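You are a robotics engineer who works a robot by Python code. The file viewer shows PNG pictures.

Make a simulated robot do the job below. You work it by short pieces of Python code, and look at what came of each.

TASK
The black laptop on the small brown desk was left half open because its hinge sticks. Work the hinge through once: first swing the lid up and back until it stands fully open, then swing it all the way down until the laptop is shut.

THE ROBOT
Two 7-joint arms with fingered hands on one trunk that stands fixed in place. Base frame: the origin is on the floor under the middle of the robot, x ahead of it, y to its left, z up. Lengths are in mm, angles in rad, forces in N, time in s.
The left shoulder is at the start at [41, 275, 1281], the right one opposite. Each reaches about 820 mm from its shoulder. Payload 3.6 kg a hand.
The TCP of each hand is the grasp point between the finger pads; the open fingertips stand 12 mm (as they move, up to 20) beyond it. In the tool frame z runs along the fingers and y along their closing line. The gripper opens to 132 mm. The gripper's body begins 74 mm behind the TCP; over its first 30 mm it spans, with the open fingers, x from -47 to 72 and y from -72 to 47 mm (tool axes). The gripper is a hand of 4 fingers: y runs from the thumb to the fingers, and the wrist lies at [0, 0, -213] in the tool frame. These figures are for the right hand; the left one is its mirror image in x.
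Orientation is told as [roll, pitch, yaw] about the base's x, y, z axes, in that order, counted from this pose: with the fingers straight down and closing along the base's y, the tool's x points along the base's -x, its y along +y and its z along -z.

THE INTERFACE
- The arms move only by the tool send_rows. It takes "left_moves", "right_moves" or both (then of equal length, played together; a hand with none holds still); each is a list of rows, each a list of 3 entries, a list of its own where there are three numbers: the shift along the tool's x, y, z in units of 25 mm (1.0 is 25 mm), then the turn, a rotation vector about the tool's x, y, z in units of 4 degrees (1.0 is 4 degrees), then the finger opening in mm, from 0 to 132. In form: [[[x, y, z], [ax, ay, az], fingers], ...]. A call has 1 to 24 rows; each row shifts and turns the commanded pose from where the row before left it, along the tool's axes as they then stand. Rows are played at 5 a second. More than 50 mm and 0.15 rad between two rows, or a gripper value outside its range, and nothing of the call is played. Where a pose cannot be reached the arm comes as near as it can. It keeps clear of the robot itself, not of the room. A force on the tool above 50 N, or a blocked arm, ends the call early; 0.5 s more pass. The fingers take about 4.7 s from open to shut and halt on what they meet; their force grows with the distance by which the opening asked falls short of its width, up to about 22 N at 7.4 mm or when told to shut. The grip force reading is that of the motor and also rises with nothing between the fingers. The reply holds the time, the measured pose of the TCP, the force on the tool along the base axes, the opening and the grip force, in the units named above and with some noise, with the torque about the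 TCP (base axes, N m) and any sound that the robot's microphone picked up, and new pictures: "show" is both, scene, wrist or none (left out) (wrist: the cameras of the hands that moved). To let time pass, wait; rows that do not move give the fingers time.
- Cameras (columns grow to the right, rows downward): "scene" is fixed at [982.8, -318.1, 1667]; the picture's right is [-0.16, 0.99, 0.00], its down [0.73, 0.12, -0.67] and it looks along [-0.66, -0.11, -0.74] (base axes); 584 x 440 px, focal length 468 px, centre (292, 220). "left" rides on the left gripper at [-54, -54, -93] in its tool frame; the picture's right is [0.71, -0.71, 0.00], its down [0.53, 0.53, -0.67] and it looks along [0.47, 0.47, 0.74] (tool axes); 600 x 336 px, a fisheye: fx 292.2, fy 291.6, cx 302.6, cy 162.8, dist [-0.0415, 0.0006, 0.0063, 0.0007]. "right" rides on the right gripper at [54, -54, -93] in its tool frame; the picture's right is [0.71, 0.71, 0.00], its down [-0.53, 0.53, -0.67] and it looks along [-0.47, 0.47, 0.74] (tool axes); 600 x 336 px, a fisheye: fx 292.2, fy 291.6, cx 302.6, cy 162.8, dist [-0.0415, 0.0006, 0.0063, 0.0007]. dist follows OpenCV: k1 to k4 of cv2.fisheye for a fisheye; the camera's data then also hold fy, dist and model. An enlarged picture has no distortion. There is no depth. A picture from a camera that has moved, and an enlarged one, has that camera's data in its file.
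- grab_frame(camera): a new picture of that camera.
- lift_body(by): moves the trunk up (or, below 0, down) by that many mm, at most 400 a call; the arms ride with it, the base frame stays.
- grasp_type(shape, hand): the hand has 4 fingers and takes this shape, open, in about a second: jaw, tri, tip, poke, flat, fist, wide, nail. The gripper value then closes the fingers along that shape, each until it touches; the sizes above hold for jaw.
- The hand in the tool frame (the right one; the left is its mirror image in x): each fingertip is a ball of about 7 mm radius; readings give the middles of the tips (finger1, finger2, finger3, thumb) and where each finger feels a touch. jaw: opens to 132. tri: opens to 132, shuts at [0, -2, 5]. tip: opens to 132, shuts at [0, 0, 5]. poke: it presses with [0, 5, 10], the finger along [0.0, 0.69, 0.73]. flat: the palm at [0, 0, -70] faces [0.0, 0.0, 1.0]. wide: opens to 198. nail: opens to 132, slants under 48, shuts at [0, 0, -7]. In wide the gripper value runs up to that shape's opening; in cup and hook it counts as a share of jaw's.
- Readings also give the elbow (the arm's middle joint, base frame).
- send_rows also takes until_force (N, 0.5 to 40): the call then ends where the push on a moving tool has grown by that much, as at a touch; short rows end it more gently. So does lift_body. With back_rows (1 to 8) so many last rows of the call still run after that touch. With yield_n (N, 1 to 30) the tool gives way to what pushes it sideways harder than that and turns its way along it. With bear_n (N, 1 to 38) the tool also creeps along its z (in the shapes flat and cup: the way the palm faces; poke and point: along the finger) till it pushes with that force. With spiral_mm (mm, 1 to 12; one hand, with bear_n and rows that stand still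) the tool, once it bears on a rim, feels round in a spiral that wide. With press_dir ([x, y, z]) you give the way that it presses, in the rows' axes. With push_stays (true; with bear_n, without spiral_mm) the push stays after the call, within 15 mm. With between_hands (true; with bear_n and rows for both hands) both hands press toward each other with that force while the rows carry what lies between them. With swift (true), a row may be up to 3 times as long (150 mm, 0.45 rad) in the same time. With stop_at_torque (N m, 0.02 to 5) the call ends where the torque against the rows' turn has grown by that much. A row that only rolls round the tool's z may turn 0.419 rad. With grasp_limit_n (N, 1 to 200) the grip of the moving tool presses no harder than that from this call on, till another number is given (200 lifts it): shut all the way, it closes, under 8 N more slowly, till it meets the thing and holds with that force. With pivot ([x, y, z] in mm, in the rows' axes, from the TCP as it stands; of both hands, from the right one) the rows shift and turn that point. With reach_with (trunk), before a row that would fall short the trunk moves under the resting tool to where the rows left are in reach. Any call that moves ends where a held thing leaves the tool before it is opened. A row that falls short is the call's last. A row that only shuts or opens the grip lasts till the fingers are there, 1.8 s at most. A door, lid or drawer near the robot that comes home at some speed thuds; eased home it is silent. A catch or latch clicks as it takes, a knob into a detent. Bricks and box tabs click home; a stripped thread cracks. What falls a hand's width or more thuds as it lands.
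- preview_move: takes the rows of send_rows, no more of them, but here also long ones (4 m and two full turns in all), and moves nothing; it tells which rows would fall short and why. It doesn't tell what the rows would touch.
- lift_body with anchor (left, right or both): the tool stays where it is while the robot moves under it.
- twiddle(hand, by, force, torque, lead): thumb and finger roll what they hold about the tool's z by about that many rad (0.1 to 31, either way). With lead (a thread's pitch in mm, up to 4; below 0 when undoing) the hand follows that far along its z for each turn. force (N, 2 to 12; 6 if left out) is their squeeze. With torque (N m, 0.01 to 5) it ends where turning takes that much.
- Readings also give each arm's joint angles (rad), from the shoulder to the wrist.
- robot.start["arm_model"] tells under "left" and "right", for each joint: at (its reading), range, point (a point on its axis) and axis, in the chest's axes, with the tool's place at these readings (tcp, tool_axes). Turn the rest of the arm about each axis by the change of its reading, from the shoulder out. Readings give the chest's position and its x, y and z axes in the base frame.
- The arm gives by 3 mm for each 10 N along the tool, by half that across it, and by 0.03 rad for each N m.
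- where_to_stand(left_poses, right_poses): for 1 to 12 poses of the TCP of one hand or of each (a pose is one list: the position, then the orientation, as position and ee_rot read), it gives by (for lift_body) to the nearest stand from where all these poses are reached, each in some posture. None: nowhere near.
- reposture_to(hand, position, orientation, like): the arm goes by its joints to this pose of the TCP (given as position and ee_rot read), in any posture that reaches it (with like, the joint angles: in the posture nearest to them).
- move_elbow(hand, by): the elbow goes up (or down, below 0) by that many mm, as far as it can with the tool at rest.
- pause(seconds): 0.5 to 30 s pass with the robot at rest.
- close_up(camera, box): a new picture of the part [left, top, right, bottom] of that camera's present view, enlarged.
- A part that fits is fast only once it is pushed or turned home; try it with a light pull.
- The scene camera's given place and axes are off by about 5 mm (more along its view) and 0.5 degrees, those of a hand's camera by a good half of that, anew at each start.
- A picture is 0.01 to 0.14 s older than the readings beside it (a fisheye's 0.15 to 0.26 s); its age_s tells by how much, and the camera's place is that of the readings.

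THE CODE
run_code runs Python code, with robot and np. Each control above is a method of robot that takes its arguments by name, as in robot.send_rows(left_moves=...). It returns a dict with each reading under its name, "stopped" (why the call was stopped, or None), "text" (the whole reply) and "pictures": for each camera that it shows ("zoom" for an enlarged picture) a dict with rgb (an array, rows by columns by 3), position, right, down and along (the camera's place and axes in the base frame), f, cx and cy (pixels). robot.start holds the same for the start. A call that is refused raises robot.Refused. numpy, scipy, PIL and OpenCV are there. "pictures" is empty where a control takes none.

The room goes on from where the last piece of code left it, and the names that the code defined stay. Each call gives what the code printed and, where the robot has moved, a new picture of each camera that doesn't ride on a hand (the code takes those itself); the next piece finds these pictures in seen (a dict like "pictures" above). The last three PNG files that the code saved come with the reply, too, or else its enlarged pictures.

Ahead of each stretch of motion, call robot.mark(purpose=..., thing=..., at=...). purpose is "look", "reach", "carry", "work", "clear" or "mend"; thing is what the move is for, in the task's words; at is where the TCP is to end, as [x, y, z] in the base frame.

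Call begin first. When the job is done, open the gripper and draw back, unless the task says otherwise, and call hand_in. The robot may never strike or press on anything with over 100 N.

Request:
begin()

```text
The code runs in /workdir/runs/start0.
clock: 0.0
left_position: [417.6, -40.0, 1133.2]
left_ee_rot: [0.0, 0.0, 0.001]
left_force: [-0.6, 0.1, 0.4]
left_ft_torque: [0.03, 0.01, 0.06]
left_gripper_width: 132.1
left_finger_force: 0.2
left_shape: jaw
left_fingertips: [[-72.6, 0.2, 4.4], [-0.3, 73.2, 5.0], [71.8, 0.6, 5.4], [-0.3, -73.1, 5.4]]
left_joint angles: [1.833, 0.361, -1.407, 1.419, -1.292, 1.487, -0.161]
left_elbow: [344.0, 240.9, 1358.1]
right_position: [298.0, -358.6, 1202.5]
right_ee_rot: [0.002, 0.0, 0.001]
right_force: [-0.2, 0.0, 0.5]
right_ft_torque: [0.0, -0.03, -0.02]
right_gripper_width: 131.9
right_finger_force: 0.2
right_shape: jaw
right_fingertips: [[72.6, -0.7, 5.0], [0.0, 72.4, 6.0], [-71.8, 0.2, 4.8], [-0.9, -73.2, 5.5]]
right_joint angles: [-0.049, 2.311, 0.274, 2.197, -0.85, 1.293, 2.204]
right_elbow: [52.0, -507.0, 1471.7]
trunk travel left (down, up): [-533.0, 143.0]
chest position: [1.5, 0.8, 1262.1]
chest axes: [[1.0, 0.0, -0.0065], [0.0, 1.0, 0.0001], [0.0065, -0.0001, 1.0]]
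at 0 s; pictures: scene
```

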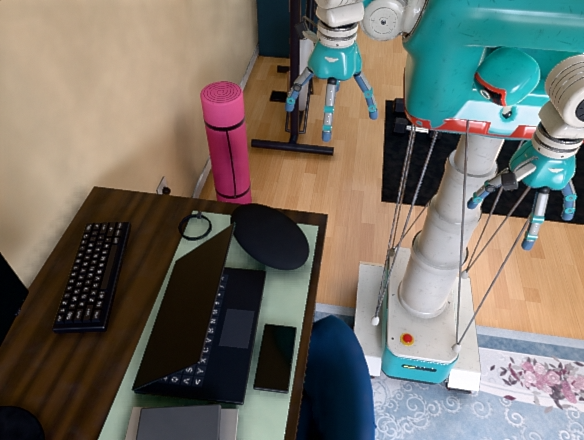

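```python
from PIL import Image
import json
print({k:(v if k not in('pictures',) else list(v.keys())) for k,v in robot.start.items() if k!='text'})
s=robot.start['pictures']['scene']
print({k:v for k,v in s.items() if k!='rgb'})
z=robot.close_up(camera='scene',box=[100,180,340,440])
Image.fromarray(z['pictures']['zoom']['rgb']).save('z.png')
print({k:v for k,v in z['pictures']['zoom'].items() if k!='rgb'}, z['pictures']['zoom']['rgb'].shape)
for c in ('left','right'):
    r=robot.grab_frame(camera=c)
    p=r['pictures'][c]
    print({k:v for k,v in p.items() if k!='rgb'})
    Image.fromarray(p['rgb']).resize((1200,672)).save(c+'.png')
```

```text
{'stopped': None, 'clock': 0.0, 'left_position': [417.6, -40.0, 1133.2], 'left_ee_rot': [0.0, 0.0, 0.001], 'left_force': [-0.6, 0.1, 0.4], 'left_ft_torque': [0.03, 0.01, 0.06], 'left_gripper_width': 132.1, 'left_finger_force': 0.2, 'left_shape': 'jaw', 'left_fingertips': [[-72.6, 0.2, 4.4], [-0.3, 73.2, 5.0], [71.8, 0.6, 5.4], [-0.3, -73.1, 5.4]], 'left_joint angles': [1.833, 0.361, -1.407, 1.419, -1.292, 1.487, -0.161], 'left_elbow': [344.0, 240.9, 1358.1], 'right_position': [298.0, -358.6, 1202.5], 'right_ee_rot': [0.002, 0.0, 0.001], 'right_force': [-0.2, 0.0, 0.5], 'right_ft_torque': [0.0, -0.03, -0.02], 'right_gripper_width': 131.9, 'right_finger_force': 0.2, 'right_shape': 'jaw', 'right_fingertips': [[72.6, -0.7, 5.0], [0.0, 72.4, 6.0], [-71.8, 0.2, 4.8], [-0.9, -73.2, 5.5]], 'right_joint angles': [-0.049, 2.311, 0.274, 2.197, -0.85, 1.293, 2.204], 'right_elbow': [52.0, -507.0, 1471.7], 'trunk travel left (down, up)': [-533.0, 143.0], 'chest position': [1.5, 0.8, 1262.1], 'chest axes': [[1.0, 0.0, -0.0065], [0.0, 1.0, 0.0001], [0.0065, -0.0001, 1.0]], 'pictures': ['scene', 'right', 'left'], 'arm_model': {'left': {'at': [1.83242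, 0.36076, -1.40604, 1.41983, -1.29119, 1.48615, -0.16092], 'range': [[-1.15192, 2.96706], [-0.40143, 2.56563], [-2.56563, 2.56563], [0.03491, 2.51327], [-2.86234, 2.86234], [-2.00713, 2.00713], [-3.00197, 3.00197]], 'point': [[19.1, 214.6, -4.5], [38.5, 275.2, 19.7], [128.8, 273.5, 44.5], [339.8, 240.6, 98.8], [382.3, 153.8, 99.3], [413.7, -38.8, 83.0], [414.0, -38.8, 28.0]], 'axis': [[0.0002, -0.9554, -0.2955], [-0.2593, -0.2854, 0.9227], [-0.964, 0.0182, -0.2653], [0.2655, 0.1244, -0.9561], [-0.1605, 0.9835, 0.0834], [0.987, 0.1605, 0.0062], [-0.0063, 0.0001, 1.0]], 'slides': [False, False, False, False, False, False, False], 'tcp': [415.0, -38.9, -129.9], 'tool_axes': [[-1.0, -0.0004, -0.0063], [-0.0004, 1.0, -0.0001], [0.0063, -0.0001, -1.0]]}, 'right': {'at': [-0.04817, 2.31134, 0.27454, 2.19667, -0.8498, 1.29311, 2.20453], 'range': [[-1.15192, 2.96706], [-0.40143, 2.56563], [-2.56563, 2.56563], [0.03491, 2.51327], [-2.86234, 2.86234], [-2.00713, 2.00713], [-3.00197, 3.00197]], 'point': [[19.1, -214.5, -4.5], [18.2, -282.5, -4.5], [20.0, -351.6, 58.7], [52.8, -507.9, 210.5], [141.5, -470.0, 204.4], [293.6, -358.4, 151.8], [294.0, -358.4, 96.8]], 'axis': [[-0.0002, -0.9553, 0.2956], [-0.9989, 0.0142, 0.0452], [0.02, -0.7382, 0.6743], [-0.2295, 0.6531, 0.7217], [0.7769, 0.5696, -0.2684], [-0.5919, 0.806, -0.0029], [0.0065, 0.0012, -1.0]], 'slides': [False, False, False, False, False, False, False], 'tcp': [295.0, -358.2, -61.1], 'tool_axes': [[-1.0, 0.0004, -0.0065], [0.0004, 1.0, 0.0012], [0.0065, 0.0012, -1.0]]}}}
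{'position': array([ 982.8, -318.1, 1667. ]), 'right': array([-0.1633,  0.9866,  0.    ]), 'down': array([ 0.7319,  0.1211, -0.6706]), 'along': array([-0.6616, -0.1095, -0.7418]), 'f': 467.6, 'cx': 292.0, 'cy': 220.0, 'age_s': 0.123}
{'position': array([ 982.8, -318.1, 1667. ]), 'right': array([-0.1633,  0.9866,  0.    ]), 'down': array([ 0.7319,  0.1211, -0.6706]), 'along': array([-0.6616, -0.1095, -0.7418]), 'f': 791.3, 'cx': 413.8, 'cy': 67.7, 'age_s': 0.123} (440, 584, 3)
{'position': array([ 471.1,  -92.9, 1225.2]), 'right': array([-0.7071, -0.7072,  0.0011]), 'down': array([-0.5253,  0.5263,  0.6686]), 'along': array([-0.4734,  0.4722, -0.7436]), 'f': 292.2, 'cx': 302.6, 'cy': 162.8, 'fy': 291.6, 'dist': array([-0.0415,  0.0006,  0.0063,  0.0007]), 'model': 'fisheye', 'age_s': 0.203}
{'position': array([ 242.9, -412.4, 1295. ]), 'right': array([-7.059e-01,  7.083e-01, -3.000e-04]), 'down': array([0.5272, 0.5257, 0.6676]), 'along': array([ 0.473 ,  0.4711, -0.7445]), 'f': 292.2, 'cx': 302.6, 'cy': 162.8, 'fy': 291.6, 'dist': array([-0.0415,  0.0006,  0.0063,  0.0007]), 'model': 'fisheye', 'age_s': 0.178}
at 0 s; pictures: z.png, left.png, right.png
```

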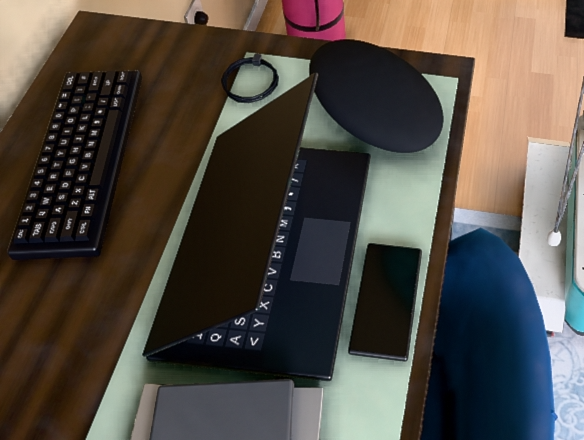

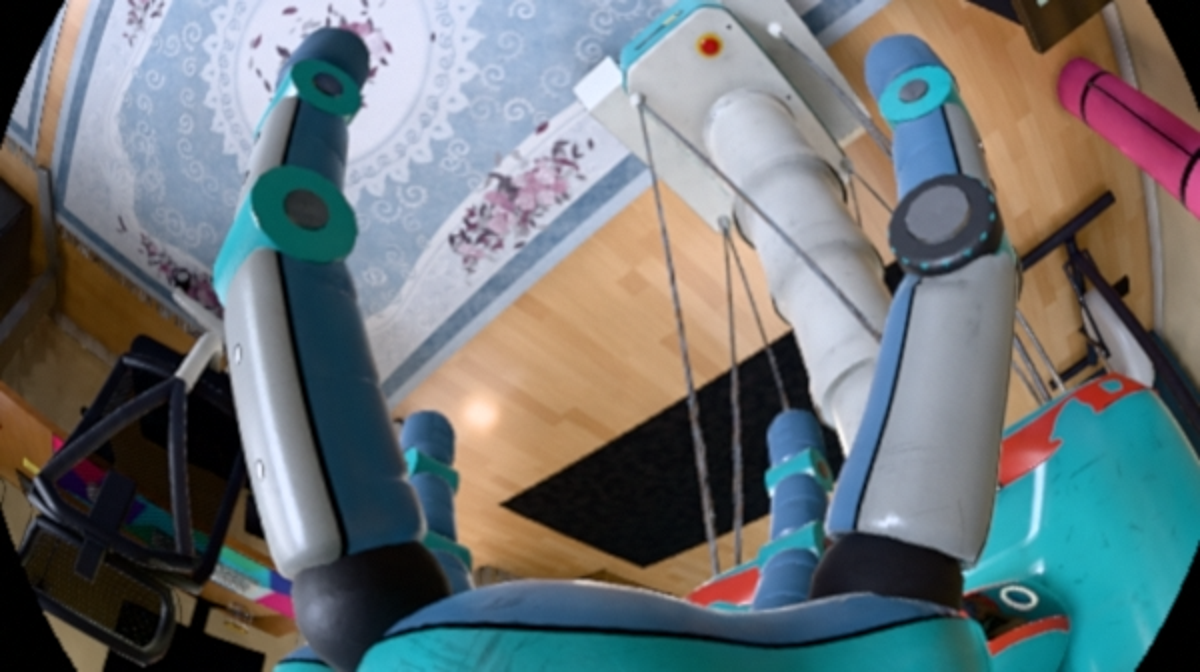

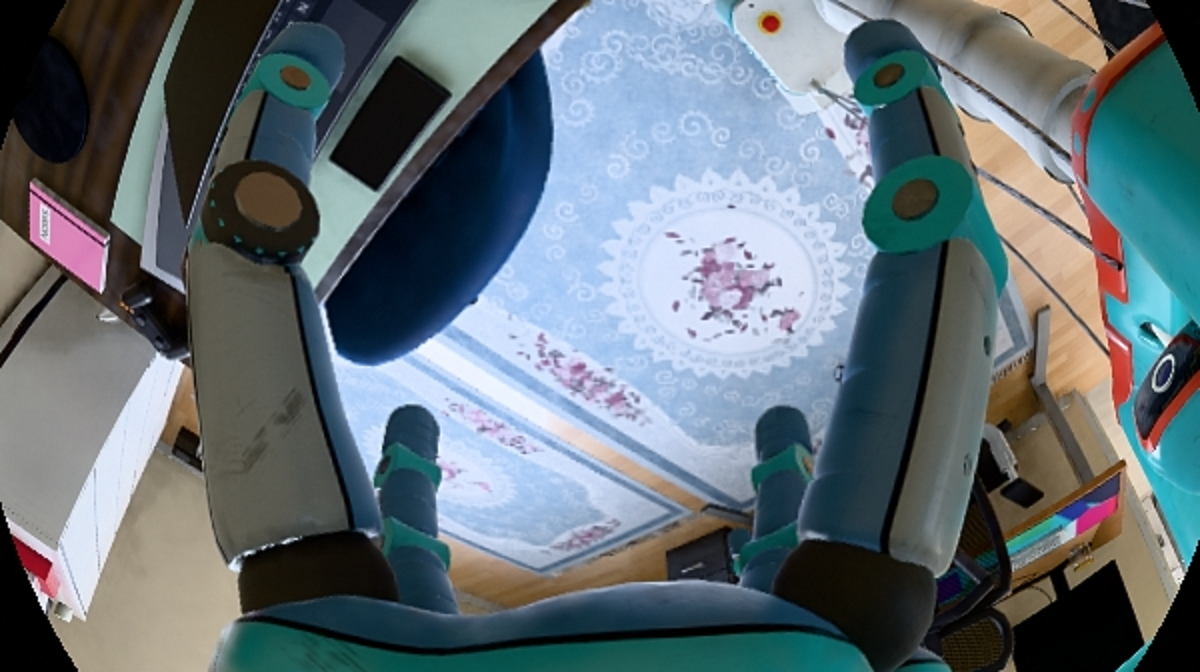

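```python
import cv2
def gam(rgb,g=0.55):
    return (255*(rgb/255.)**g).astype(np.uint8)
def zoom(cam,box,name,g=0.6,sc=2):
    z=robot.close_up(camera=cam,box=box)['pictures']['zoom']
    im=Image.fromarray(gam(z['rgb'],g)); im=im.resize((im.width*sc,im.height*sc),Image.BICUBIC); im.save(name+'.png')
    print(name,{k:v for k,v in z.items() if k!='rgb'},z['rgb'].shape)
    return z
z1=zoom('scene',[110,205,310,415],'z1')
z2=zoom('right',[20,0,300,190],'z2')
```

```text
z1 {'position': array([ 982.8, -318.1, 1667. ]), 'right': array([-0.1633,  0.9866,  0.    ]), 'down': array([ 0.7319,  0.1211, -0.6706]), 'along': array([-0.6616, -0.1095, -0.7418]), 'f': 979.7, 'cx': 463.8, 'cy': 31.4, 'age_s': 0.123} (440, 584, 3)
z2 {'position': array([ 242.9, -412.4, 1295. ]), 'right': array([-7.059e-01,  7.083e-01, -3.000e-04]), 'down': array([0.5272, 0.5257, 0.6676]), 'along': array([ 0.473 ,  0.4711, -0.7445]), 'f': 261.3, 'cx': 560.2, 'cy': 560.2, 'age_s': 0.178} (600, 600, 3)
at 0 s; pictures: z1.png, z2.png
```

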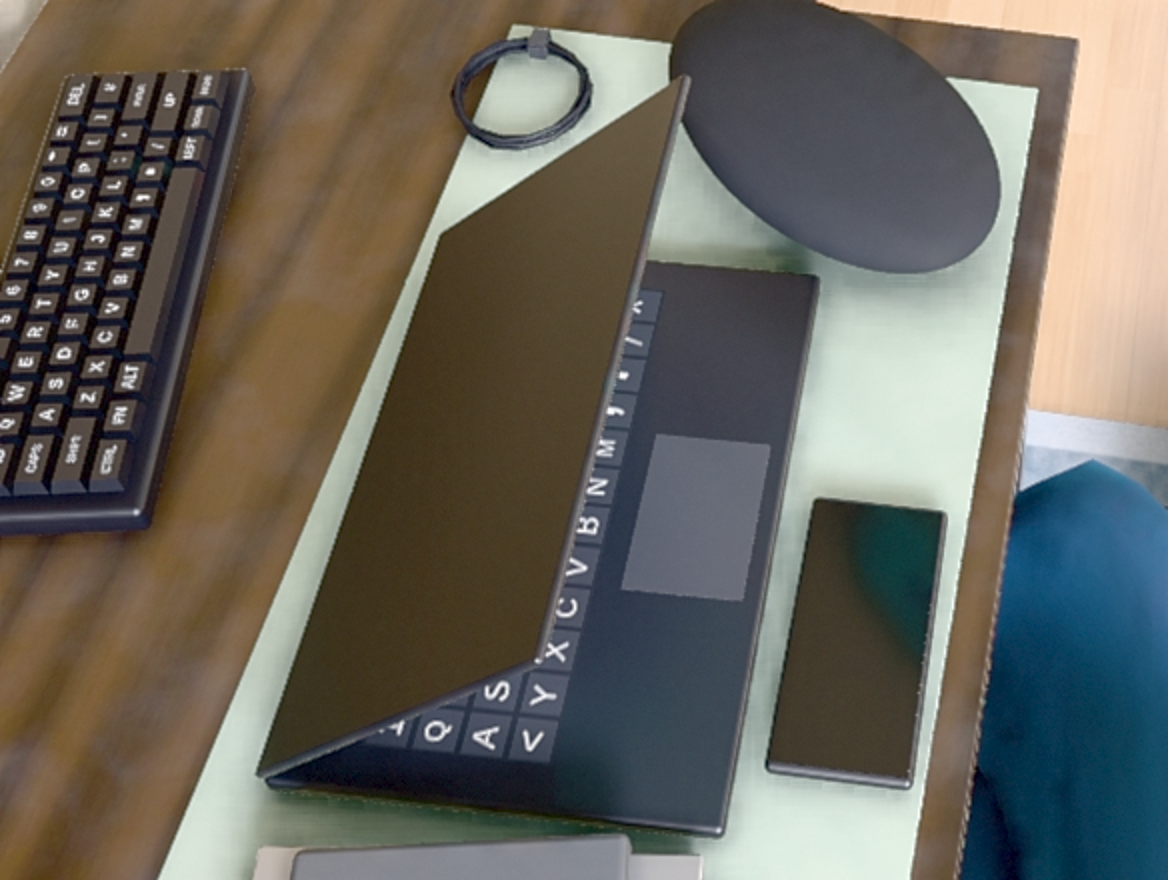

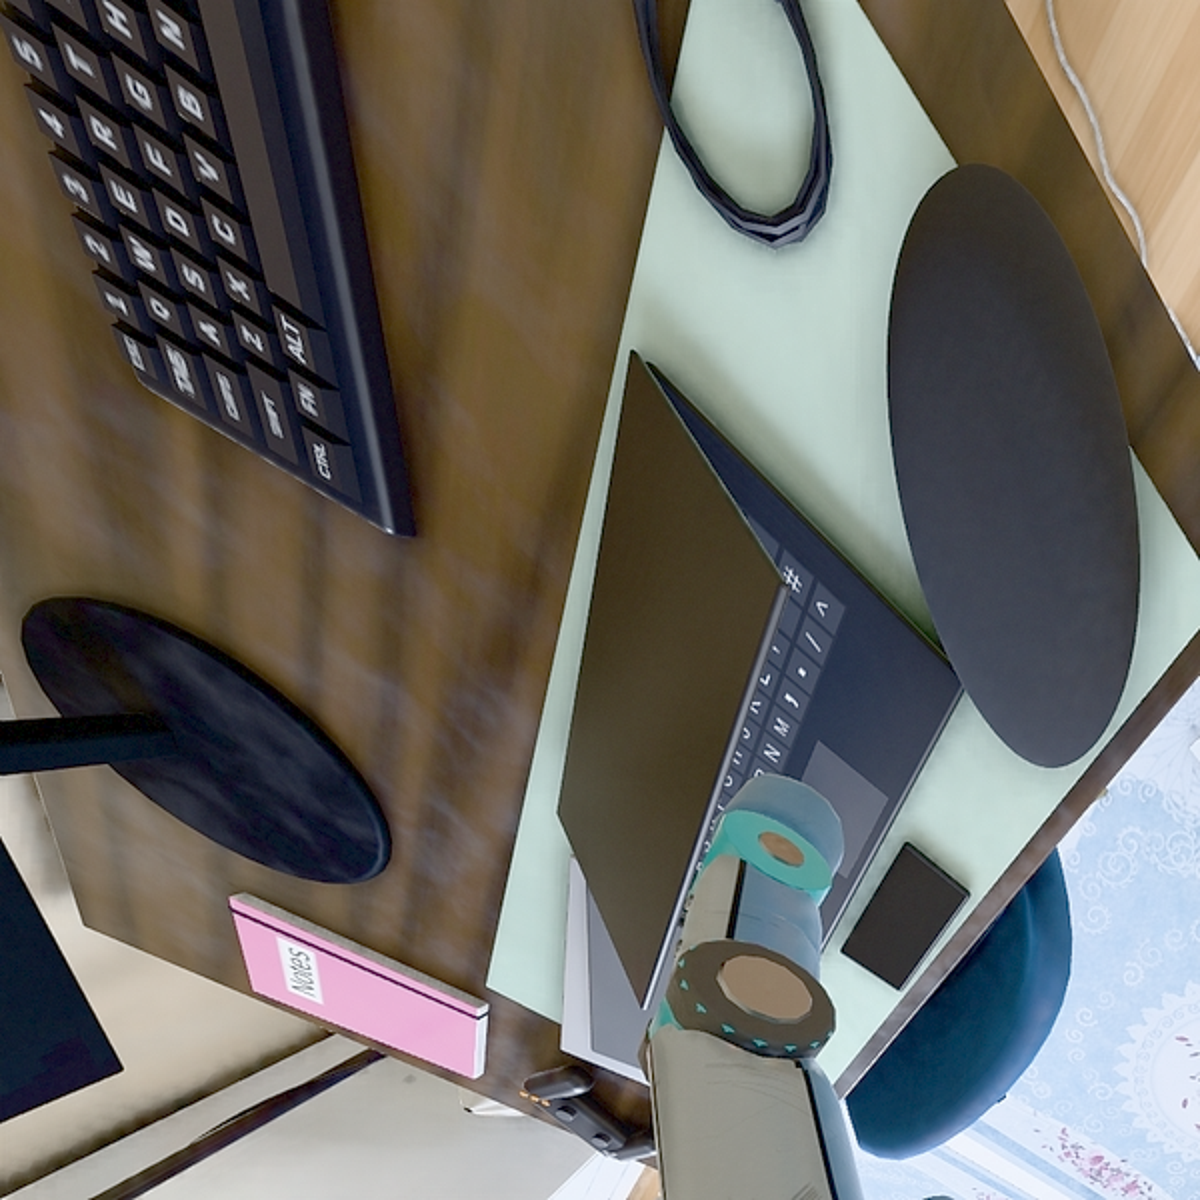

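```python
def ray(p,u,v,sc=1):
    u=(u+0.5)/sc-0.5 if sc!=1 else u; v=(v+0.5)/sc-0.5 if sc!=1 else v
    x=(u-p['cx'])/p['f']; y=(v-p['cy'])/p.get('fy',p['f'])
    if p.get('model')=='fisheye':
        q=cv2.fisheye.undistortPoints(np.array([[[x,y]]],float),np.eye(3),np.array(p['dist']))[0,0]; x,y=q
    d=x*np.array(p['right'])+y*np.array(p['down'])+np.array(p['along'])
    return np.array(p['position'],float),d/np.linalg.norm(d)
def tri(*rs):
    A=np.zeros((3,3));b=np.zeros(3)
    for o,d in rs:
        M=np.eye(3)-np.outer(d,d);A+=M;b+=M@o
    X=np.linalg.solve(A,b)
    return X,[round(float(np.linalg.norm(np.cross(X-o,d))),1) for o,d in rs]
def onz(r,z):
    o,d=r; return o+d*(z-o[2])/d[2]
def proj(p,X,sc=1):
    d=np.array(X,float)-p['position']; x=d@p['right'];y=d@p['down'];z=d@p['along']
    if p.get('model')=='fisheye':
        r=np.hypot(x,y);th=np.arctan2(r,z);k=p['dist'];td=th*(1+k[0]*th**2+k[1]*th**4+k[2]*th**6+k[3]*th**8)
        u=p['cx']+p['f']*td*x/r;v=p['cy']+p['fy']*td*y/r
    else: u=p['cx']+p['f']*x/z;v=p['cy']+p['f']*y/z
    return np.array([(u+.5)*sc-.5,(v+.5)*sc-.5])
np.set_printoptions(precision=3,suppress=True)
pts={'lid top near':((683,76),(783,582)),'lid top far':((536,658),(643,1008)),'lid bot near':((441,235),(633,350)),'lid bot far':((257,775),(557,813)),
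'phone a':((815,498),(906,842)),'phone b':((947,513),(970,893)),'phone c':((911,779),(897,990)),'phone d':((768,763),(842,952)),'base near':((818,277),(962,686)),'kb':((147,522),(412,535))}
for k,(a,b) in pts.items():
    print(k,*tri(ray(z1,*a,2),ray(z2,*b,2)))
```

```text
lid top near [ 344.273 -551.188  918.477] [0.2, 0.2]
lid top far [ 662.615 -532.179  923.426] [1.5, 1.5]
lid bot near [ 352.289 -708.85   761.439] [1.4, 1.4]
lid bot far [ 671.631 -689.586  766.494] [2.6, 2.6]
phone a [ 480.15  -461.669  753.059] [0.3, 0.3]
phone b [ 477.101 -392.332  752.196] [0.5, 0.5]
phone c [ 621.301 -388.683  758.392] [2.6, 2.6]
phone d [ 623.825 -454.927  756.525] [0.5, 0.5]
base near [ 345.366 -487.117  759.797] [0.1, 0.1]
kb [ 548.72  -803.668  750.856] [1.8, 1.8]
at 0 s; pictures: none, as the robot has not moved
```

```python
za=zoom('scene',[120,360,200,420],'za',g=0.5)
zb=zoom('scene',[165,212,275,295],'zb',g=0.5)
zc=zoom('right',[0,0,120,200],'zc',g=0.55)
for P in ([380,-505,765,-1.0,0,0.4],[380,-505,765,-1.4,0,0.4],[380,-505,765,0,0,0]):
    try: print(robot.where_to_stand(left_poses=[P])['text'])
    except Exception as e: print(e)
```

```text
za {'position': array([ 982.8, -318.1, 1667. ]), 'right': array([-0.163,  0.987,  0.   ]), 'down': array([ 0.732,  0.121, -0.671]), 'along': array([-0.662, -0.11 , -0.742]), 'f': 3413.5, 'cx': 1255.6, 'cy': -1021.0, 'age_s': 0.123} (440, 584, 3)
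zb {'position': array([ 982.8, -318.1, 1667. ]), 'right': array([-0.163,  0.987,  0.   ]), 'down': array([ 0.732,  0.121, -0.671]), 'along': array([-0.662, -0.11 , -0.742]), 'f': 2478.9, 'cx': 673.7, 'cy': 42.4, 'age_s': 0.123} (440, 584, 3)
zc {'position': array([ 242.9, -412.4, 1295. ]), 'right': array([-0.706,  0.708, -0.   ]), 'down': array([0.527, 0.526, 0.668]), 'along': array([ 0.473,  0.471, -0.745]), 'f': 252.7, 'cx': 541.7, 'cy': 541.7, 'age_s': 0.178} (600, 600, 3)
by: None
by: None
by: None
at 0 s; pictures: scene, za.png, zb.png, zc.png
```

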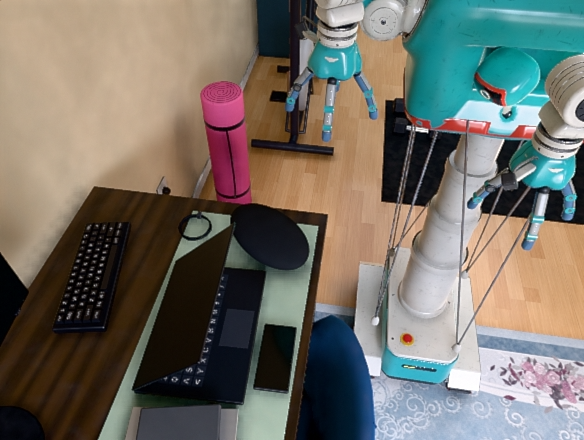

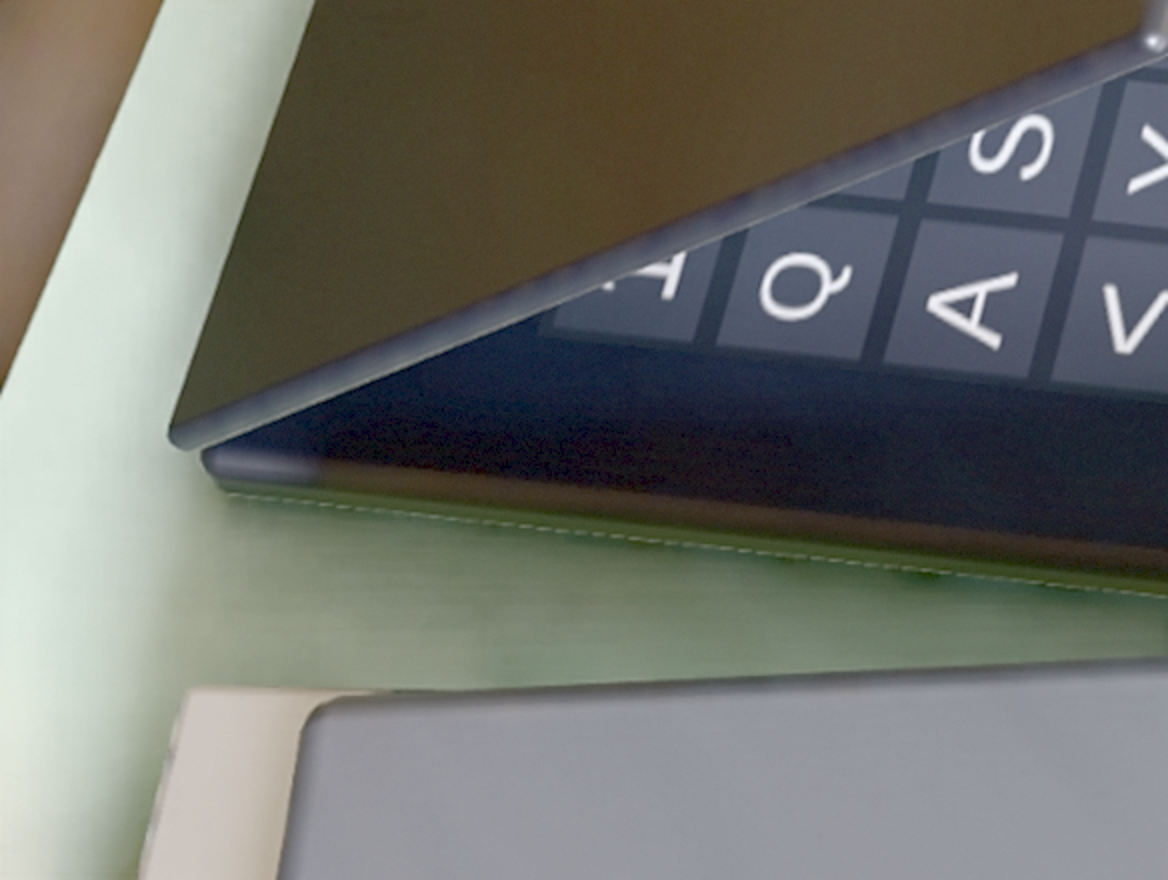

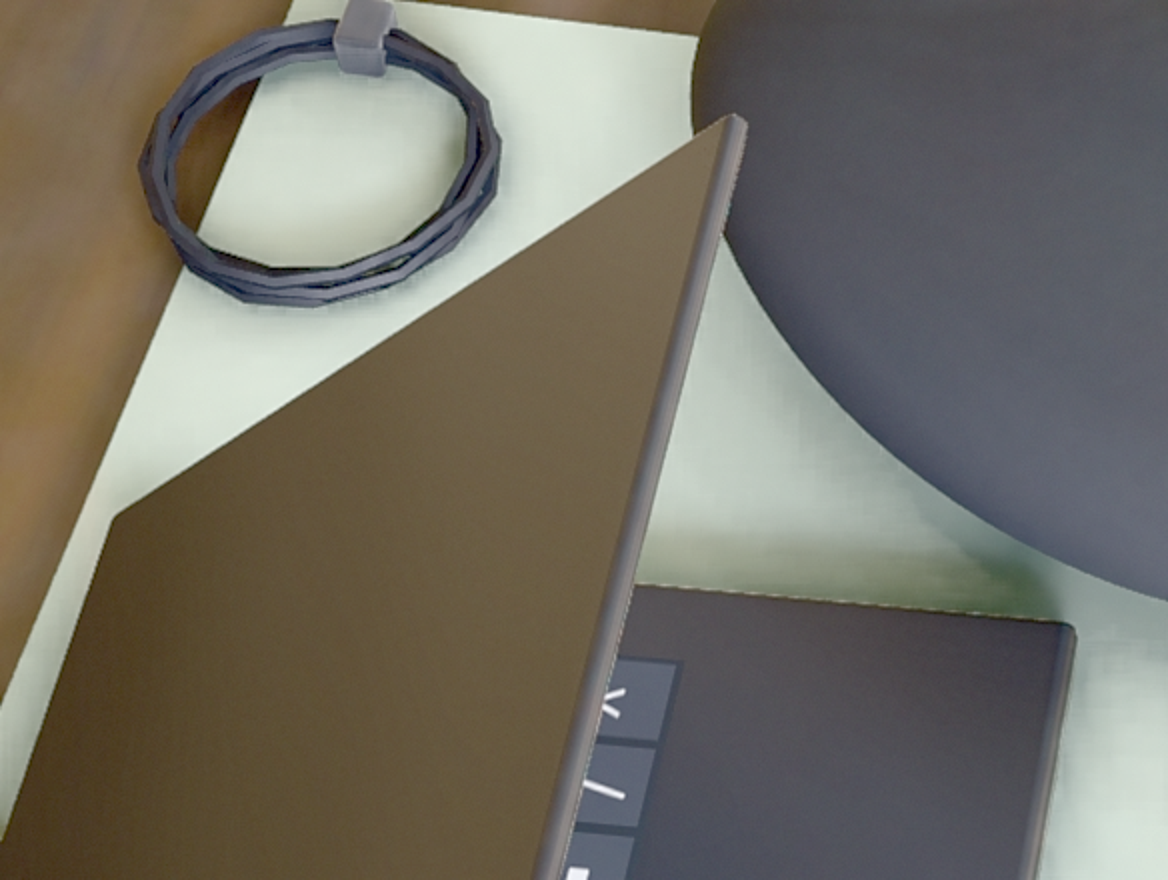

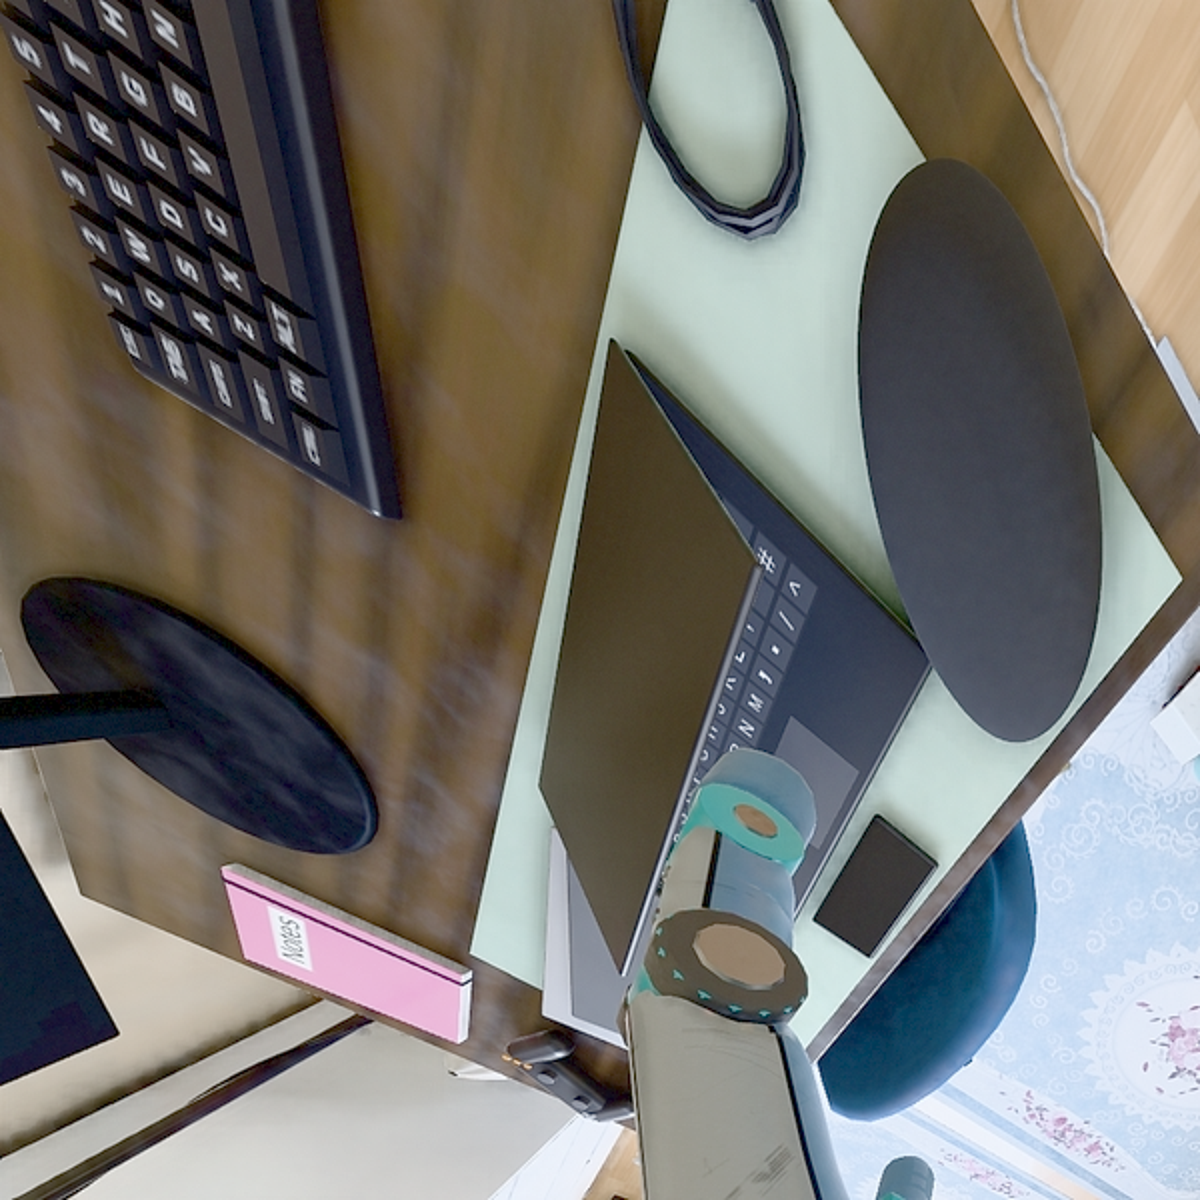

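```python
from scipy.spatial.transform import Rotation as Rot, Slerp
from scipy.optimize import least_squares
zd=zoom('scene',[270,20,400,150],'zd',g=0.8)
ze=zoom('scene',[170,345,300,420],'ze',g=0.5)
print('mat corner',tri(ray(z1,1038,89,2),ray(zc,1182,579,2)))
for uv in [(670,70),(700,160),(780,235),(850,265),(910,273),(970,250),(1000,190),(950,85),(850,15)]:
    print('oval',onz(ray(z1,*uv,2),775))
for uv in [(975,163),(910,215),(888,380),(915,570),(965,690),(1060,767),(1125,690),(1138,520),(1080,280)]:
    print('ovalR',onz(ray(z2,*uv,2),775))
S=robot.start['pictures']['scene']
for n,uv in dict(d1=(94,186),d2=(328,214),d3=(296,438),kb1=(130,222),kb2=(105,330),coil=(196,226),stand=(30,425)).items(): print(n,onz(ray(S,*uv),745))
print('stand',onz(ray(z2,170,735,2),755),'monitor corner',[onz(ray(z2,122,1070,2),h) for h in (820,860,900)],[onz(ray(S,28,290),h) for h in (820,860,900)])
```

```text
zd {'position': array([ 982.8, -318.1, 1667. ]), 'right': array([-0.163,  0.987,  0.   ]), 'down': array([ 0.732,  0.121, -0.671]), 'along': array([-0.662, -0.11 , -0.742]), 'f': 1582.7, 'cx': 146.5, 'cy': 676.9, 'age_s': 0.123} (440, 584, 3)
ze {'position': array([ 982.8, -318.1, 1667. ]), 'right': array([-0.163,  0.987,  0.   ]), 'down': array([ 0.732,  0.121, -0.671]), 'along': array([-0.662, -0.11 , -0.742]), 'f': 2100.6, 'cx': 548.1, 'cy': -510.0, 'age_s': 0.123} (440, 584, 3)
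mat corner (array([ 168.616, -381.309,  743.102]), [1.5, 1.5])
oval [ 218.477 -604.661  775.   ]
oval [ 284.679 -569.479  775.   ]
oval [ 330.849 -511.371  775.   ]
oval [ 345.014 -468.109  775.   ]
oval [ 344.955 -433.939  775.   ]
oval [ 323.675 -403.197  775.   ]
oval [ 278.135 -392.474  775.   ]
oval [ 202.602 -433.741  775.   ]
oval [ 154.922 -504.809  775.   ]
ovalR [ 164.624 -594.768  775.   ]
ovalR [ 200.241 -610.929  775.   ]
ovalR [ 255.253 -593.804  775.   ]
ovalR [ 313.054 -542.435  775.   ]
ovalR [ 342.85  -482.137  775.   ]
ovalR [ 329.053 -398.25   775.   ]
ovalR [ 256.059 -395.052  775.   ]
ovalR [ 189.155 -450.292  775.   ]
ovalR [ 151.39  -535.409  775.   ]
d1 [  123.819 -1031.272   745.   ]
d2 [ 123.212 -362.234  745.   ]
d3 [ 701.439 -357.1    745.   ]
kb1 [ 237.574 -876.238  745.   ]
kb2 [ 548.098 -805.534  745.   ]
coil [ 222.643 -699.601  745.   ]
stand [ 760.951 -860.378  745.   ]
stand [ 840.179 -938.847  755.   ] monitor corner [array([1282.747, -960.798,  820.   ]), array([1195.181, -914.617,  860.   ]), array([1107.615, -868.436,  900.   ])] [array([ 520.336, -970.195,  820.   ]), array([ 542.176, -939.399,  860.   ]), array([ 564.016, -908.604,  900.   ])]
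at 0 s; pictures: zd.png, ze.png
```

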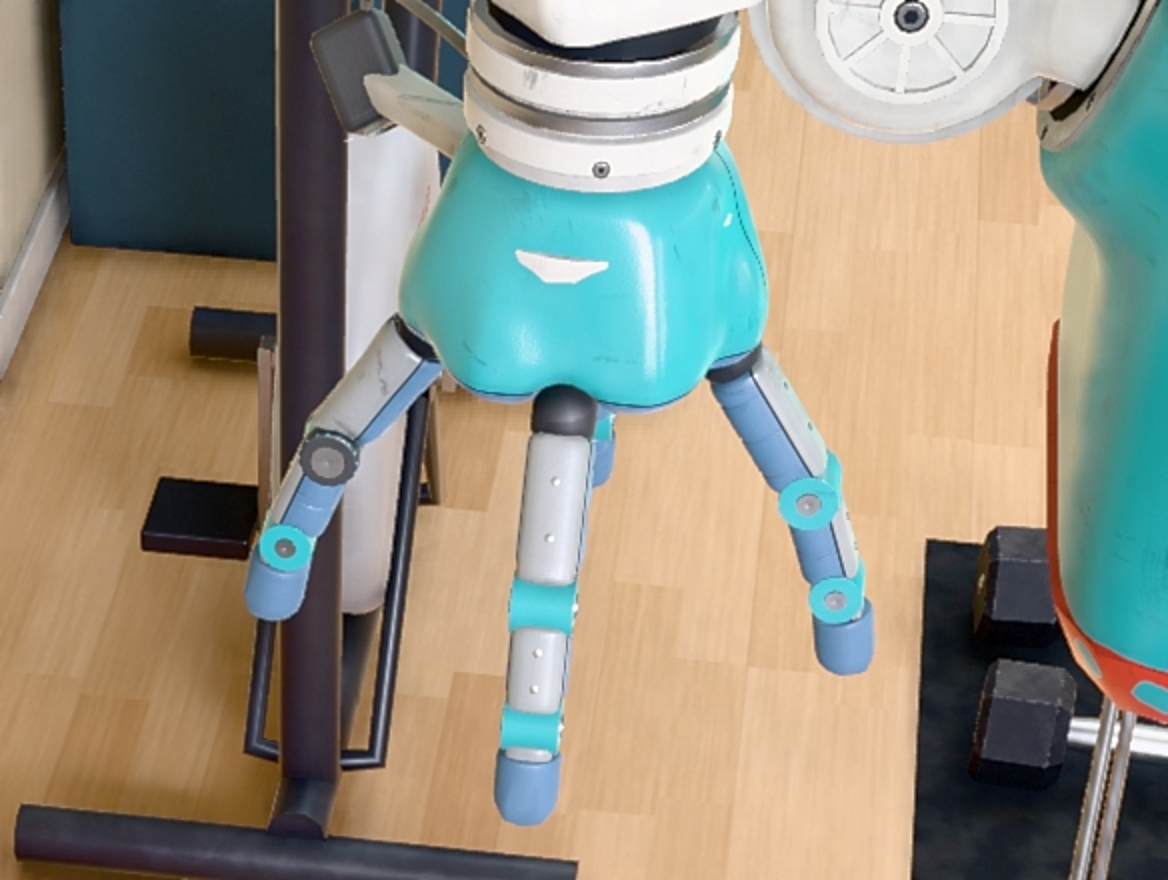

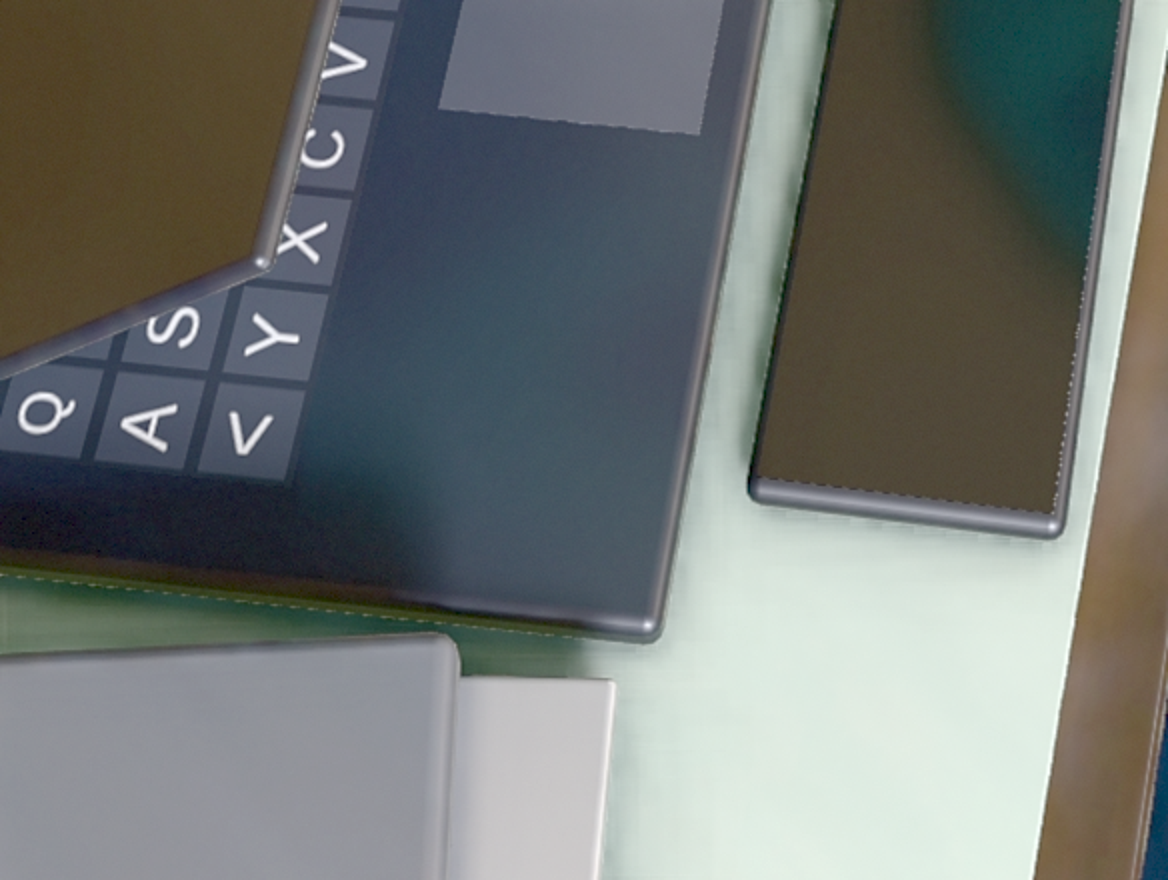

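```python
R0=np.diag([-1.,1,-1])
def Rof(rpy): return Rot.from_euler('xyz',rpy).as_matrix()@R0
def rpyof(R): return Rot.from_matrix(R@R0.T).as_euler('xyz')
st=robot.start
P0=np.array(st['right_position']);Rr=Rof(st['right_ee_rot'])
known=[(zd,P0+Rr@np.array([0,-73,5.]),(275,590)),(zd,P0+Rr@np.array([0,73,5.]),(844,644)),(zd,P0+Rr@np.array([-73,0,5.]),(526,794))]
for p,X,uv in known: print(proj(p,X,2),uv)
def adj(p,c):
    q=dict(p);Rm=Rot.from_rotvec(c[3:]).as_matrix()
    q['position']=p['position']+c[:3]
    for k in('right','down','along'):q[k]=Rm@p[k]
    return q
# laptop: H(3) hinge near end at base top rear edge, yaw, W, L, theta
def frame(yaw,th):
    a=np.array([np.cos(yaw),np.sin(yaw),0]);f=np.array([-np.sin(yaw),np.cos(yaw),0]);u=np.array([0,0,1.])
    return a,f*np.cos(th)+u*np.sin(th),-f*np.sin(th)+u*np.cos(th)
def lp(m,s,r,n,th=None):
    a,rr,nn=frame(m[3],m[6] if th is None else th); return m[:3]+a*s*m[4]+rr*r*m[5]+nn*n
obs=[('s',zb,(0,1,4,None),(737,114)),('s',zb,(0,0,5,None),(112,515)),('s',za,(1,0,4,None),(166,440)),('s',ze,(1,1,3,None),(268,268)),
('s',zb,(0,1,-2,0),(1077,624)),('s',ze,(1,1,-2,0),(660,634)),('s',za,(1,0,-2,0),(199,466)),
('r',z2,(0,1,3,None),(786,582)),('r',z2,(1,1,4,None),(644,1008)),('r',z2,(0,0,4,None),(633,348)),('r',z2,(1,0,5,None),(557,813))]
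pairs=[(z1,(815,498),z2,(906,842),8),(z1,(947,513),z2,(970,893),8),(z1,(912,783),z2,(897,990),8),(z1,(767,766),z2,(842,952),8),(z1,(1038,89),zc,(1182,579),0)]
def res(x):
    m=x[:7];cs=x[7:13];cr=x[13:19];zm=x[19];out=[]
    for p,X,uv in known: out+=list((proj(adj(p,cs),X,2)-uv)/(2*p['f'])*800/1.0)
    for c,p,l,uv in obs:
        o,d=ray(adj(p,cs if c=='s' else cr),*uv,2); out+=list(np.cross(lp(m,*l)-o,d)/1.0)
    for p,uv,q,uv2,h in pairs:
        out+=list((onz(ray(adj(p,cs),*uv,2),zm+h)-onz(ray(adj(q,cr),*uv2,2),zm+h))[:2]/1.5)
    out+=list(cs[:3]/4)+list(cs[3:]/0.006)+list(cr[:3]/2.5)+list(cr[3:]/0.004)
    return np.array(out)
x0=np.r_[352,-705,758,0.06,320,222,0.78,np.zeros(12),745]
sol=least_squares(res,x0,x_scale=np.r_[1,1,1,.003,1,1,.003,[1,1,1,.002,.002,.002]*2,1])
M=sol.x[:7];CS=sol.x[7:13];CR=sol.x[13:19]
print(M,np.degrees(M[6]),CS,CR,sol.x[19],sol.cost)
print(np.sqrt(np.diag(np.linalg.inv(sol.jac.T@sol.jac)))[:7])
am=st['arm_model']['right']
CH=np.array(st['chest position']);CA=np.array(st['chest axes']).T
def fk(q,dz=0):
    R=np.eye(3);t=np.zeros(3);pts=[]
    for i in range(7):
        p=np.array(am['point'][i]);ax=np.array(am['axis'][i]);ax=ax/np.linalg.norm(ax)
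        pts.append(R@p+t)
        Ri=Rot.from_rotvec(ax*(q[i]-am['at'][i])).as_matrix()
        t=R@(p-Ri@p)+t;R=R@Ri
    c=CH+[0,0,dz]
    return CA@(R@np.array(am['tcp'])+t)+c,CA@R@np.array(am['tool_axes']).T,[CA@p+c for p in pts]
rng=np.array(am['range'])
def ik(P,R,q0,dz=0):
    def f(q):
        p,r,_=fk(q,dz); return np.r_[p-P,200*Rot.from_matrix(r@R.T).as_rotvec(),1.0*(q-q0),0.5*(q-rng.mean(1))]
    s=least_squares(f,np.clip(q0,rng[:,0]+.021,rng[:,1]-.021),bounds=(rng[:,0]+.02,rng[:,1]-.02))
    return s.x,np.linalg.norm(s.fun[:6])
print(fk(st['right_joint angles'])[0])
```

```text
[292.904 576.586] (275, 590)
[864.56  629.839] (844, 644)
[544.367 778.343] (526, 794)
[ 350.482 -696.664  767.479    0.053  318.256  218.459    0.777] 44.5159835323936 [ 0.56  -1.028 -0.036  0.003  0.005 -0.006] [ 0.17   3.086 -0.688  0.003  0.001  0.004] 751.6398154997381 14.682749292399029
[2.514 2.672 4.203 0.003 1.867 1.628 0.004]
[ 295.918 -357.53  1198.632]
at 0 s; pictures: none, as the robot has not moved
```

```python
def pose(th,phi,al,be=0,a0=16,r0=None,n0=3,m=None):
    m=M if m is None else m
    r0=m[5]-22 if r0 is None else r0
    a,r,n=frame(m[3],np.radians(th))
    z=np.cos(np.radians(phi))*a-np.sin(np.radians(phi))*r;y=-n;x=np.cross(y,z)
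    R=np.c_[x,y,z]@Rot.from_euler('X',al,degrees=True).as_matrix()@Rot.from_euler('Z',be,degrees=True).as_matrix()
    C=m[:3]+a*a0+r*r0+n*n0
    return C-5*R[:,2],R
for dz in (0,-100,-180):
  for phi in (22,):
    print('dz',dz,'phi',phi)
    q=np.array(st['right_joint angles'])
    P1,R1=pose(44.5,phi,-15)
    sl=Slerp([0,1],Rot.from_matrix([Rr,R1]))
    for t in np.linspace(0,1,12): q,e=ik((P0+[0,0,dz])*(1-t)+P1*t,sl(t).as_matrix(),q,dz)
    for th in (44.5,60,75,90,105,120,130,140,120,90,60,40,25):
        al=np.interp(th,[20,44.5,140],[-22,-15,25])
        P,R=pose(th,phi,al);q,e=ik(P,R,q,dz);pp=fk(q,dz)[2]
        print(th,P.round(),R[:,2].round(2),'err',round(e,1),q.round(2),'elb',pp[3].round(),'wr',pp[5].round())
```

```text
dz 0 phi 22
44.5 [ 355. -558.  910.] [ 0.9  -0.03 -0.44] err 101.9 [ 1.71  2.04 -2.55  2.   -2.84  0.06  2.15] elb [   7. -580. 1343.] wr [ 203. -577. 1130.]
60 [ 357. -600.  941.] [ 0.92 -0.01 -0.39] err 0.0 [ 0.97  1.72 -2.24  1.8  -1.34 -0.92  0.99] elb [  84. -587. 1304.] wr [ 161. -599. 1025.]
75 [ 359. -648.  960.] [ 0.93 -0.01 -0.37] err 0.0 [ 0.75  1.77 -1.98  1.67 -1.5  -0.86  1.43] elb [  65. -589. 1306.] wr [ 162. -646. 1039.]
90 [ 362. -699.  966.] [ 0.93 -0.02 -0.37] err 0.0 [ 0.59  1.75 -1.8   1.47 -1.65 -0.84  1.89] elb [  63. -591. 1296.] wr [ 165. -694. 1045.]
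105 [ 365. -749.  958.] [ 0.91 -0.03 -0.4 ] err 0.0 [ 0.5   1.67 -1.71  1.2  -1.82 -0.84  2.38] elb [  71. -592. 1270.] wr [ 170. -743. 1044.]
120 [ 367. -796.  938.] [ 0.89 -0.02 -0.45] err 0.0 [ 0.5   1.49 -1.79  0.78 -1.99 -0.93  2.93] elb [  93. -585. 1219.] wr [ 178. -792. 1035.]
130 [ 369. -824.  919.] [ 0.87 -0.   -0.5 ] err 26.2 [ 0.72  1.38 -2.35  0.73 -1.58 -1.    2.98] elb [ 126. -575. 1209.] wr [ 178. -790. 1022.]
140 [ 370. -848.  894.] [ 0.84  0.03 -0.54] err 58.5 [ 0.66  1.39 -2.2   0.76 -1.58 -0.87  2.98] elb [ 121. -576. 1204.] wr [ 180. -778. 1006.]
120 [ 367. -796.  938.] [ 0.89 -0.02 -0.45] err 0.0 [ 0.65  1.46 -2.09  0.77 -1.81 -1.    2.91] elb [ 110. -582. 1222.] wr [ 178. -792. 1035.]
90 [ 362. -699.  966.] [ 0.93 -0.02 -0.37] err 0.0 [ 0.59  1.75 -1.8   1.47 -1.65 -0.84  1.89] elb [  63. -591. 1296.] wr [ 165. -694. 1045.]
60 [ 357. -600.  941.] [ 0.92 -0.01 -0.39] err 0.0 [ 0.45  1.76 -1.63  1.81 -1.37 -0.81  0.95] elb [  56. -591. 1295.] wr [ 161. -598. 1025.]
40 [ 354. -547.  898.] [ 0.89 -0.05 -0.45] err 0.0 [ 0.34  1.64 -1.5   1.92 -1.1  -0.82  0.29] elb [  62. -593. 1258.] wr [ 164. -537.  993.]
25 [ 353. -519.  856.] [ 0.88 -0.12 -0.47] err 0.0 [ 0.25  1.49 -1.41  1.91 -0.92 -0.89 -0.18] elb [  66. -588. 1209.] wr [ 166. -492.  955.]
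dz -100 phi 22
44.5 [ 355. -558.  910.] [ 0.9  -0.03 -0.44] err 38.6 [ 1.89  2.36 -2.55  2.12 -2.84  0.09  1.95] elb [ -77. -564. 1206.] wr [ 168. -565. 1052.]
60 [ 357. -600.  941.] [ 0.92 -0.01 -0.39] err 0.0 [ 1.67  2.17 -2.55  1.98 -1.56 -0.42  1.01] elb [ -34. -574. 1238.] wr [ 161. -599. 1025.]
75 [ 359. -648.  960.] [ 0.93 -0.01 -0.37] err 0.0 [ 1.24  2.1  -2.18  1.84 -1.75 -0.56  1.58] elb [  -9. -574. 1261.] wr [ 162. -646. 1039.]
90 [ 362. -699.  966.] [ 0.93 -0.02 -0.37] err 0.0 [ 0.91  2.03 -1.91  1.65 -1.86 -0.65  2.06] elb [  14. -576. 1263.] wr [ 165. -694. 1045.]
105 [ 365. -749.  958.] [ 0.91 -0.03 -0.4 ] err 0.0 [ 0.68  1.93 -1.73  1.4  -2.   -0.72  2.53] elb [  36. -583. 1244.] wr [ 170. -743. 1044.]
120 [ 367. -796.  938.] [ 0.89 -0.02 -0.45] err 0.1 [ 0.97  1.76 -2.16  1.06 -2.07 -0.87  2.98] elb [  76. -587. 1212.] wr [ 178. -792. 1035.]
130 [ 369. -824.  919.] [ 0.87 -0.   -0.5 ] err 25.7 [ 1.12  1.63 -2.55  0.98 -1.76 -0.96  2.98] elb [ 110. -582. 1197.] wr [ 176. -795. 1012.]
140 [ 370. -848.  894.] [ 0.84  0.03 -0.54] err 55.7 [ 1.07  1.58 -2.55  0.99 -1.62 -0.9   2.98] elb [ 118. -581. 1185.] wr [ 178. -787.  991.]
120 [ 367. -796.  938.] [ 0.89 -0.02 -0.45] err 0.0 [ 1.08  1.74 -2.32  1.05 -2.02 -0.9   2.97] elb [  83. -585. 1214.] wr [ 178. -792. 1035.]
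90 [ 362. -699.  966.] [ 0.93 -0.02 -0.37] err 0.0 [ 0.94  2.03 -1.94  1.65 -1.87 -0.65  2.06] elb [  13. -576. 1262.] wr [ 165. -694. 1045.]
60 [ 357. -600.  941.] [ 0.92 -0.01 -0.39] err 0.0 [ 0.74  2.05 -1.76  2.02 -1.42 -0.63  1.04] elb [  11. -573. 1271.] wr [ 161. -598. 1025.]
40 [ 354. -547.  898.] [ 0.89 -0.05 -0.45] err 0.0 [ 0.56  1.95 -1.62  2.17 -1.04 -0.71  0.3 ] elb [  34. -582. 1248.] wr [ 164. -537.  993.]
25 [ 353. -519.  856.] [ 0.88 -0.12 -0.47] err 0.0 [ 0.43  1.79 -1.5   2.2  -0.8  -0.87 -0.22] elb [  54. -590. 1203.] wr [ 166. -492.  955.]
dz -180 phi 22
44.5 [ 355. -558.  910.] [ 0.9  -0.03 -0.44] err 0.0 [ 2.02  2.55 -2.46  2.21 -2.32  0.21  1.35] elb [-114. -546. 1086.] wr [ 163. -552. 1003.]
60 [ 357. -600.  941.] [ 0.92 -0.01 -0.39] err 0.1 [ 2.    2.55 -2.34  2.07 -1.34  0.2   0.67] elb [-115. -546. 1093.] wr [ 161. -598. 1025.]
75 [ 359. -648.  960.] [ 0.93 -0.01 -0.37] err 0.0 [ 2.04  2.53 -2.31  1.9  -0.87  0.3   0.46] elb [-107. -550. 1091.] wr [ 162. -646. 1039.]
90 [ 362. -699.  966.] [ 0.93 -0.02 -0.37] err 0.0 [ 2.03  2.43 -2.32  1.68 -0.49  0.38  0.36] elb [ -85. -561. 1108.] wr [ 165. -694. 1045.]
105 [ 365. -749.  958.] [ 0.91 -0.03 -0.4 ] err 0.0 [ 2.01  2.28 -2.42  1.43 -0.12  0.5   0.3 ] elb [ -48. -573. 1130.] wr [ 170. -743. 1044.]
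120 [ 367. -796.  938.] [ 0.89 -0.02 -0.45] err 0.0 [ 1.5   1.96 -2.37  1.14  0.61  0.75  0.13] elb [  31. -581. 1168.] wr [ 178. -792. 1035.]
130 [ 369. -824.  919.] [ 0.87 -0.   -0.5 ] err 0.0 [ 1.04  1.8  -2.09  0.88  0.72  0.92  0.34] elb [  72. -585. 1143.] wr [ 184. -824. 1024.]
140 [ 370. -848.  894.] [ 0.84  0.03 -0.54] err 0.1 [ 0.66  1.55 -1.77  0.37  0.62  1.15  0.69] elb [ 106. -585. 1068.] wr [ 192. -855. 1010.]
120 [ 367. -796.  938.] [ 0.89 -0.02 -0.45] err 0.0 [ 0.62  1.96 -1.55  1.16  0.72  0.76  0.1 ] elb [  35. -581. 1172.] wr [ 178. -792. 1035.]
90 [ 362. -699.  966.] [ 0.93 -0.02 -0.37] err 0.0 [ 0.85  2.2  -1.68  1.72  1.03  0.53 -0.78] elb [ -22. -557. 1219.] wr [ 165. -694. 1045.]
60 [ 357. -600.  941.] [ 0.92 -0.01 -0.39] err 0.1 [ 0.8   2.27 -1.63  2.11  1.59  0.44 -1.9 ] elb [ -33. -546. 1234.] wr [ 161. -599. 1025.]
40 [ 354. -547.  898.] [ 0.89 -0.05 -0.45] err 0.0 [ 0.44  2.2  -1.36  2.29  2.14  0.58 -2.74] elb [   5. -552. 1235.] wr [ 164. -537.  993.]
25 [ 353. -519.  856.] [ 0.88 -0.12 -0.47] err 0.1 [-0.73  2.3  -0.38  2.32  2.4   0.99 -2.98] elb [ 109. -534. 1236.] wr [ 166. -493.  955.]
at 0 s; pictures: none, as the robot has not moved
```

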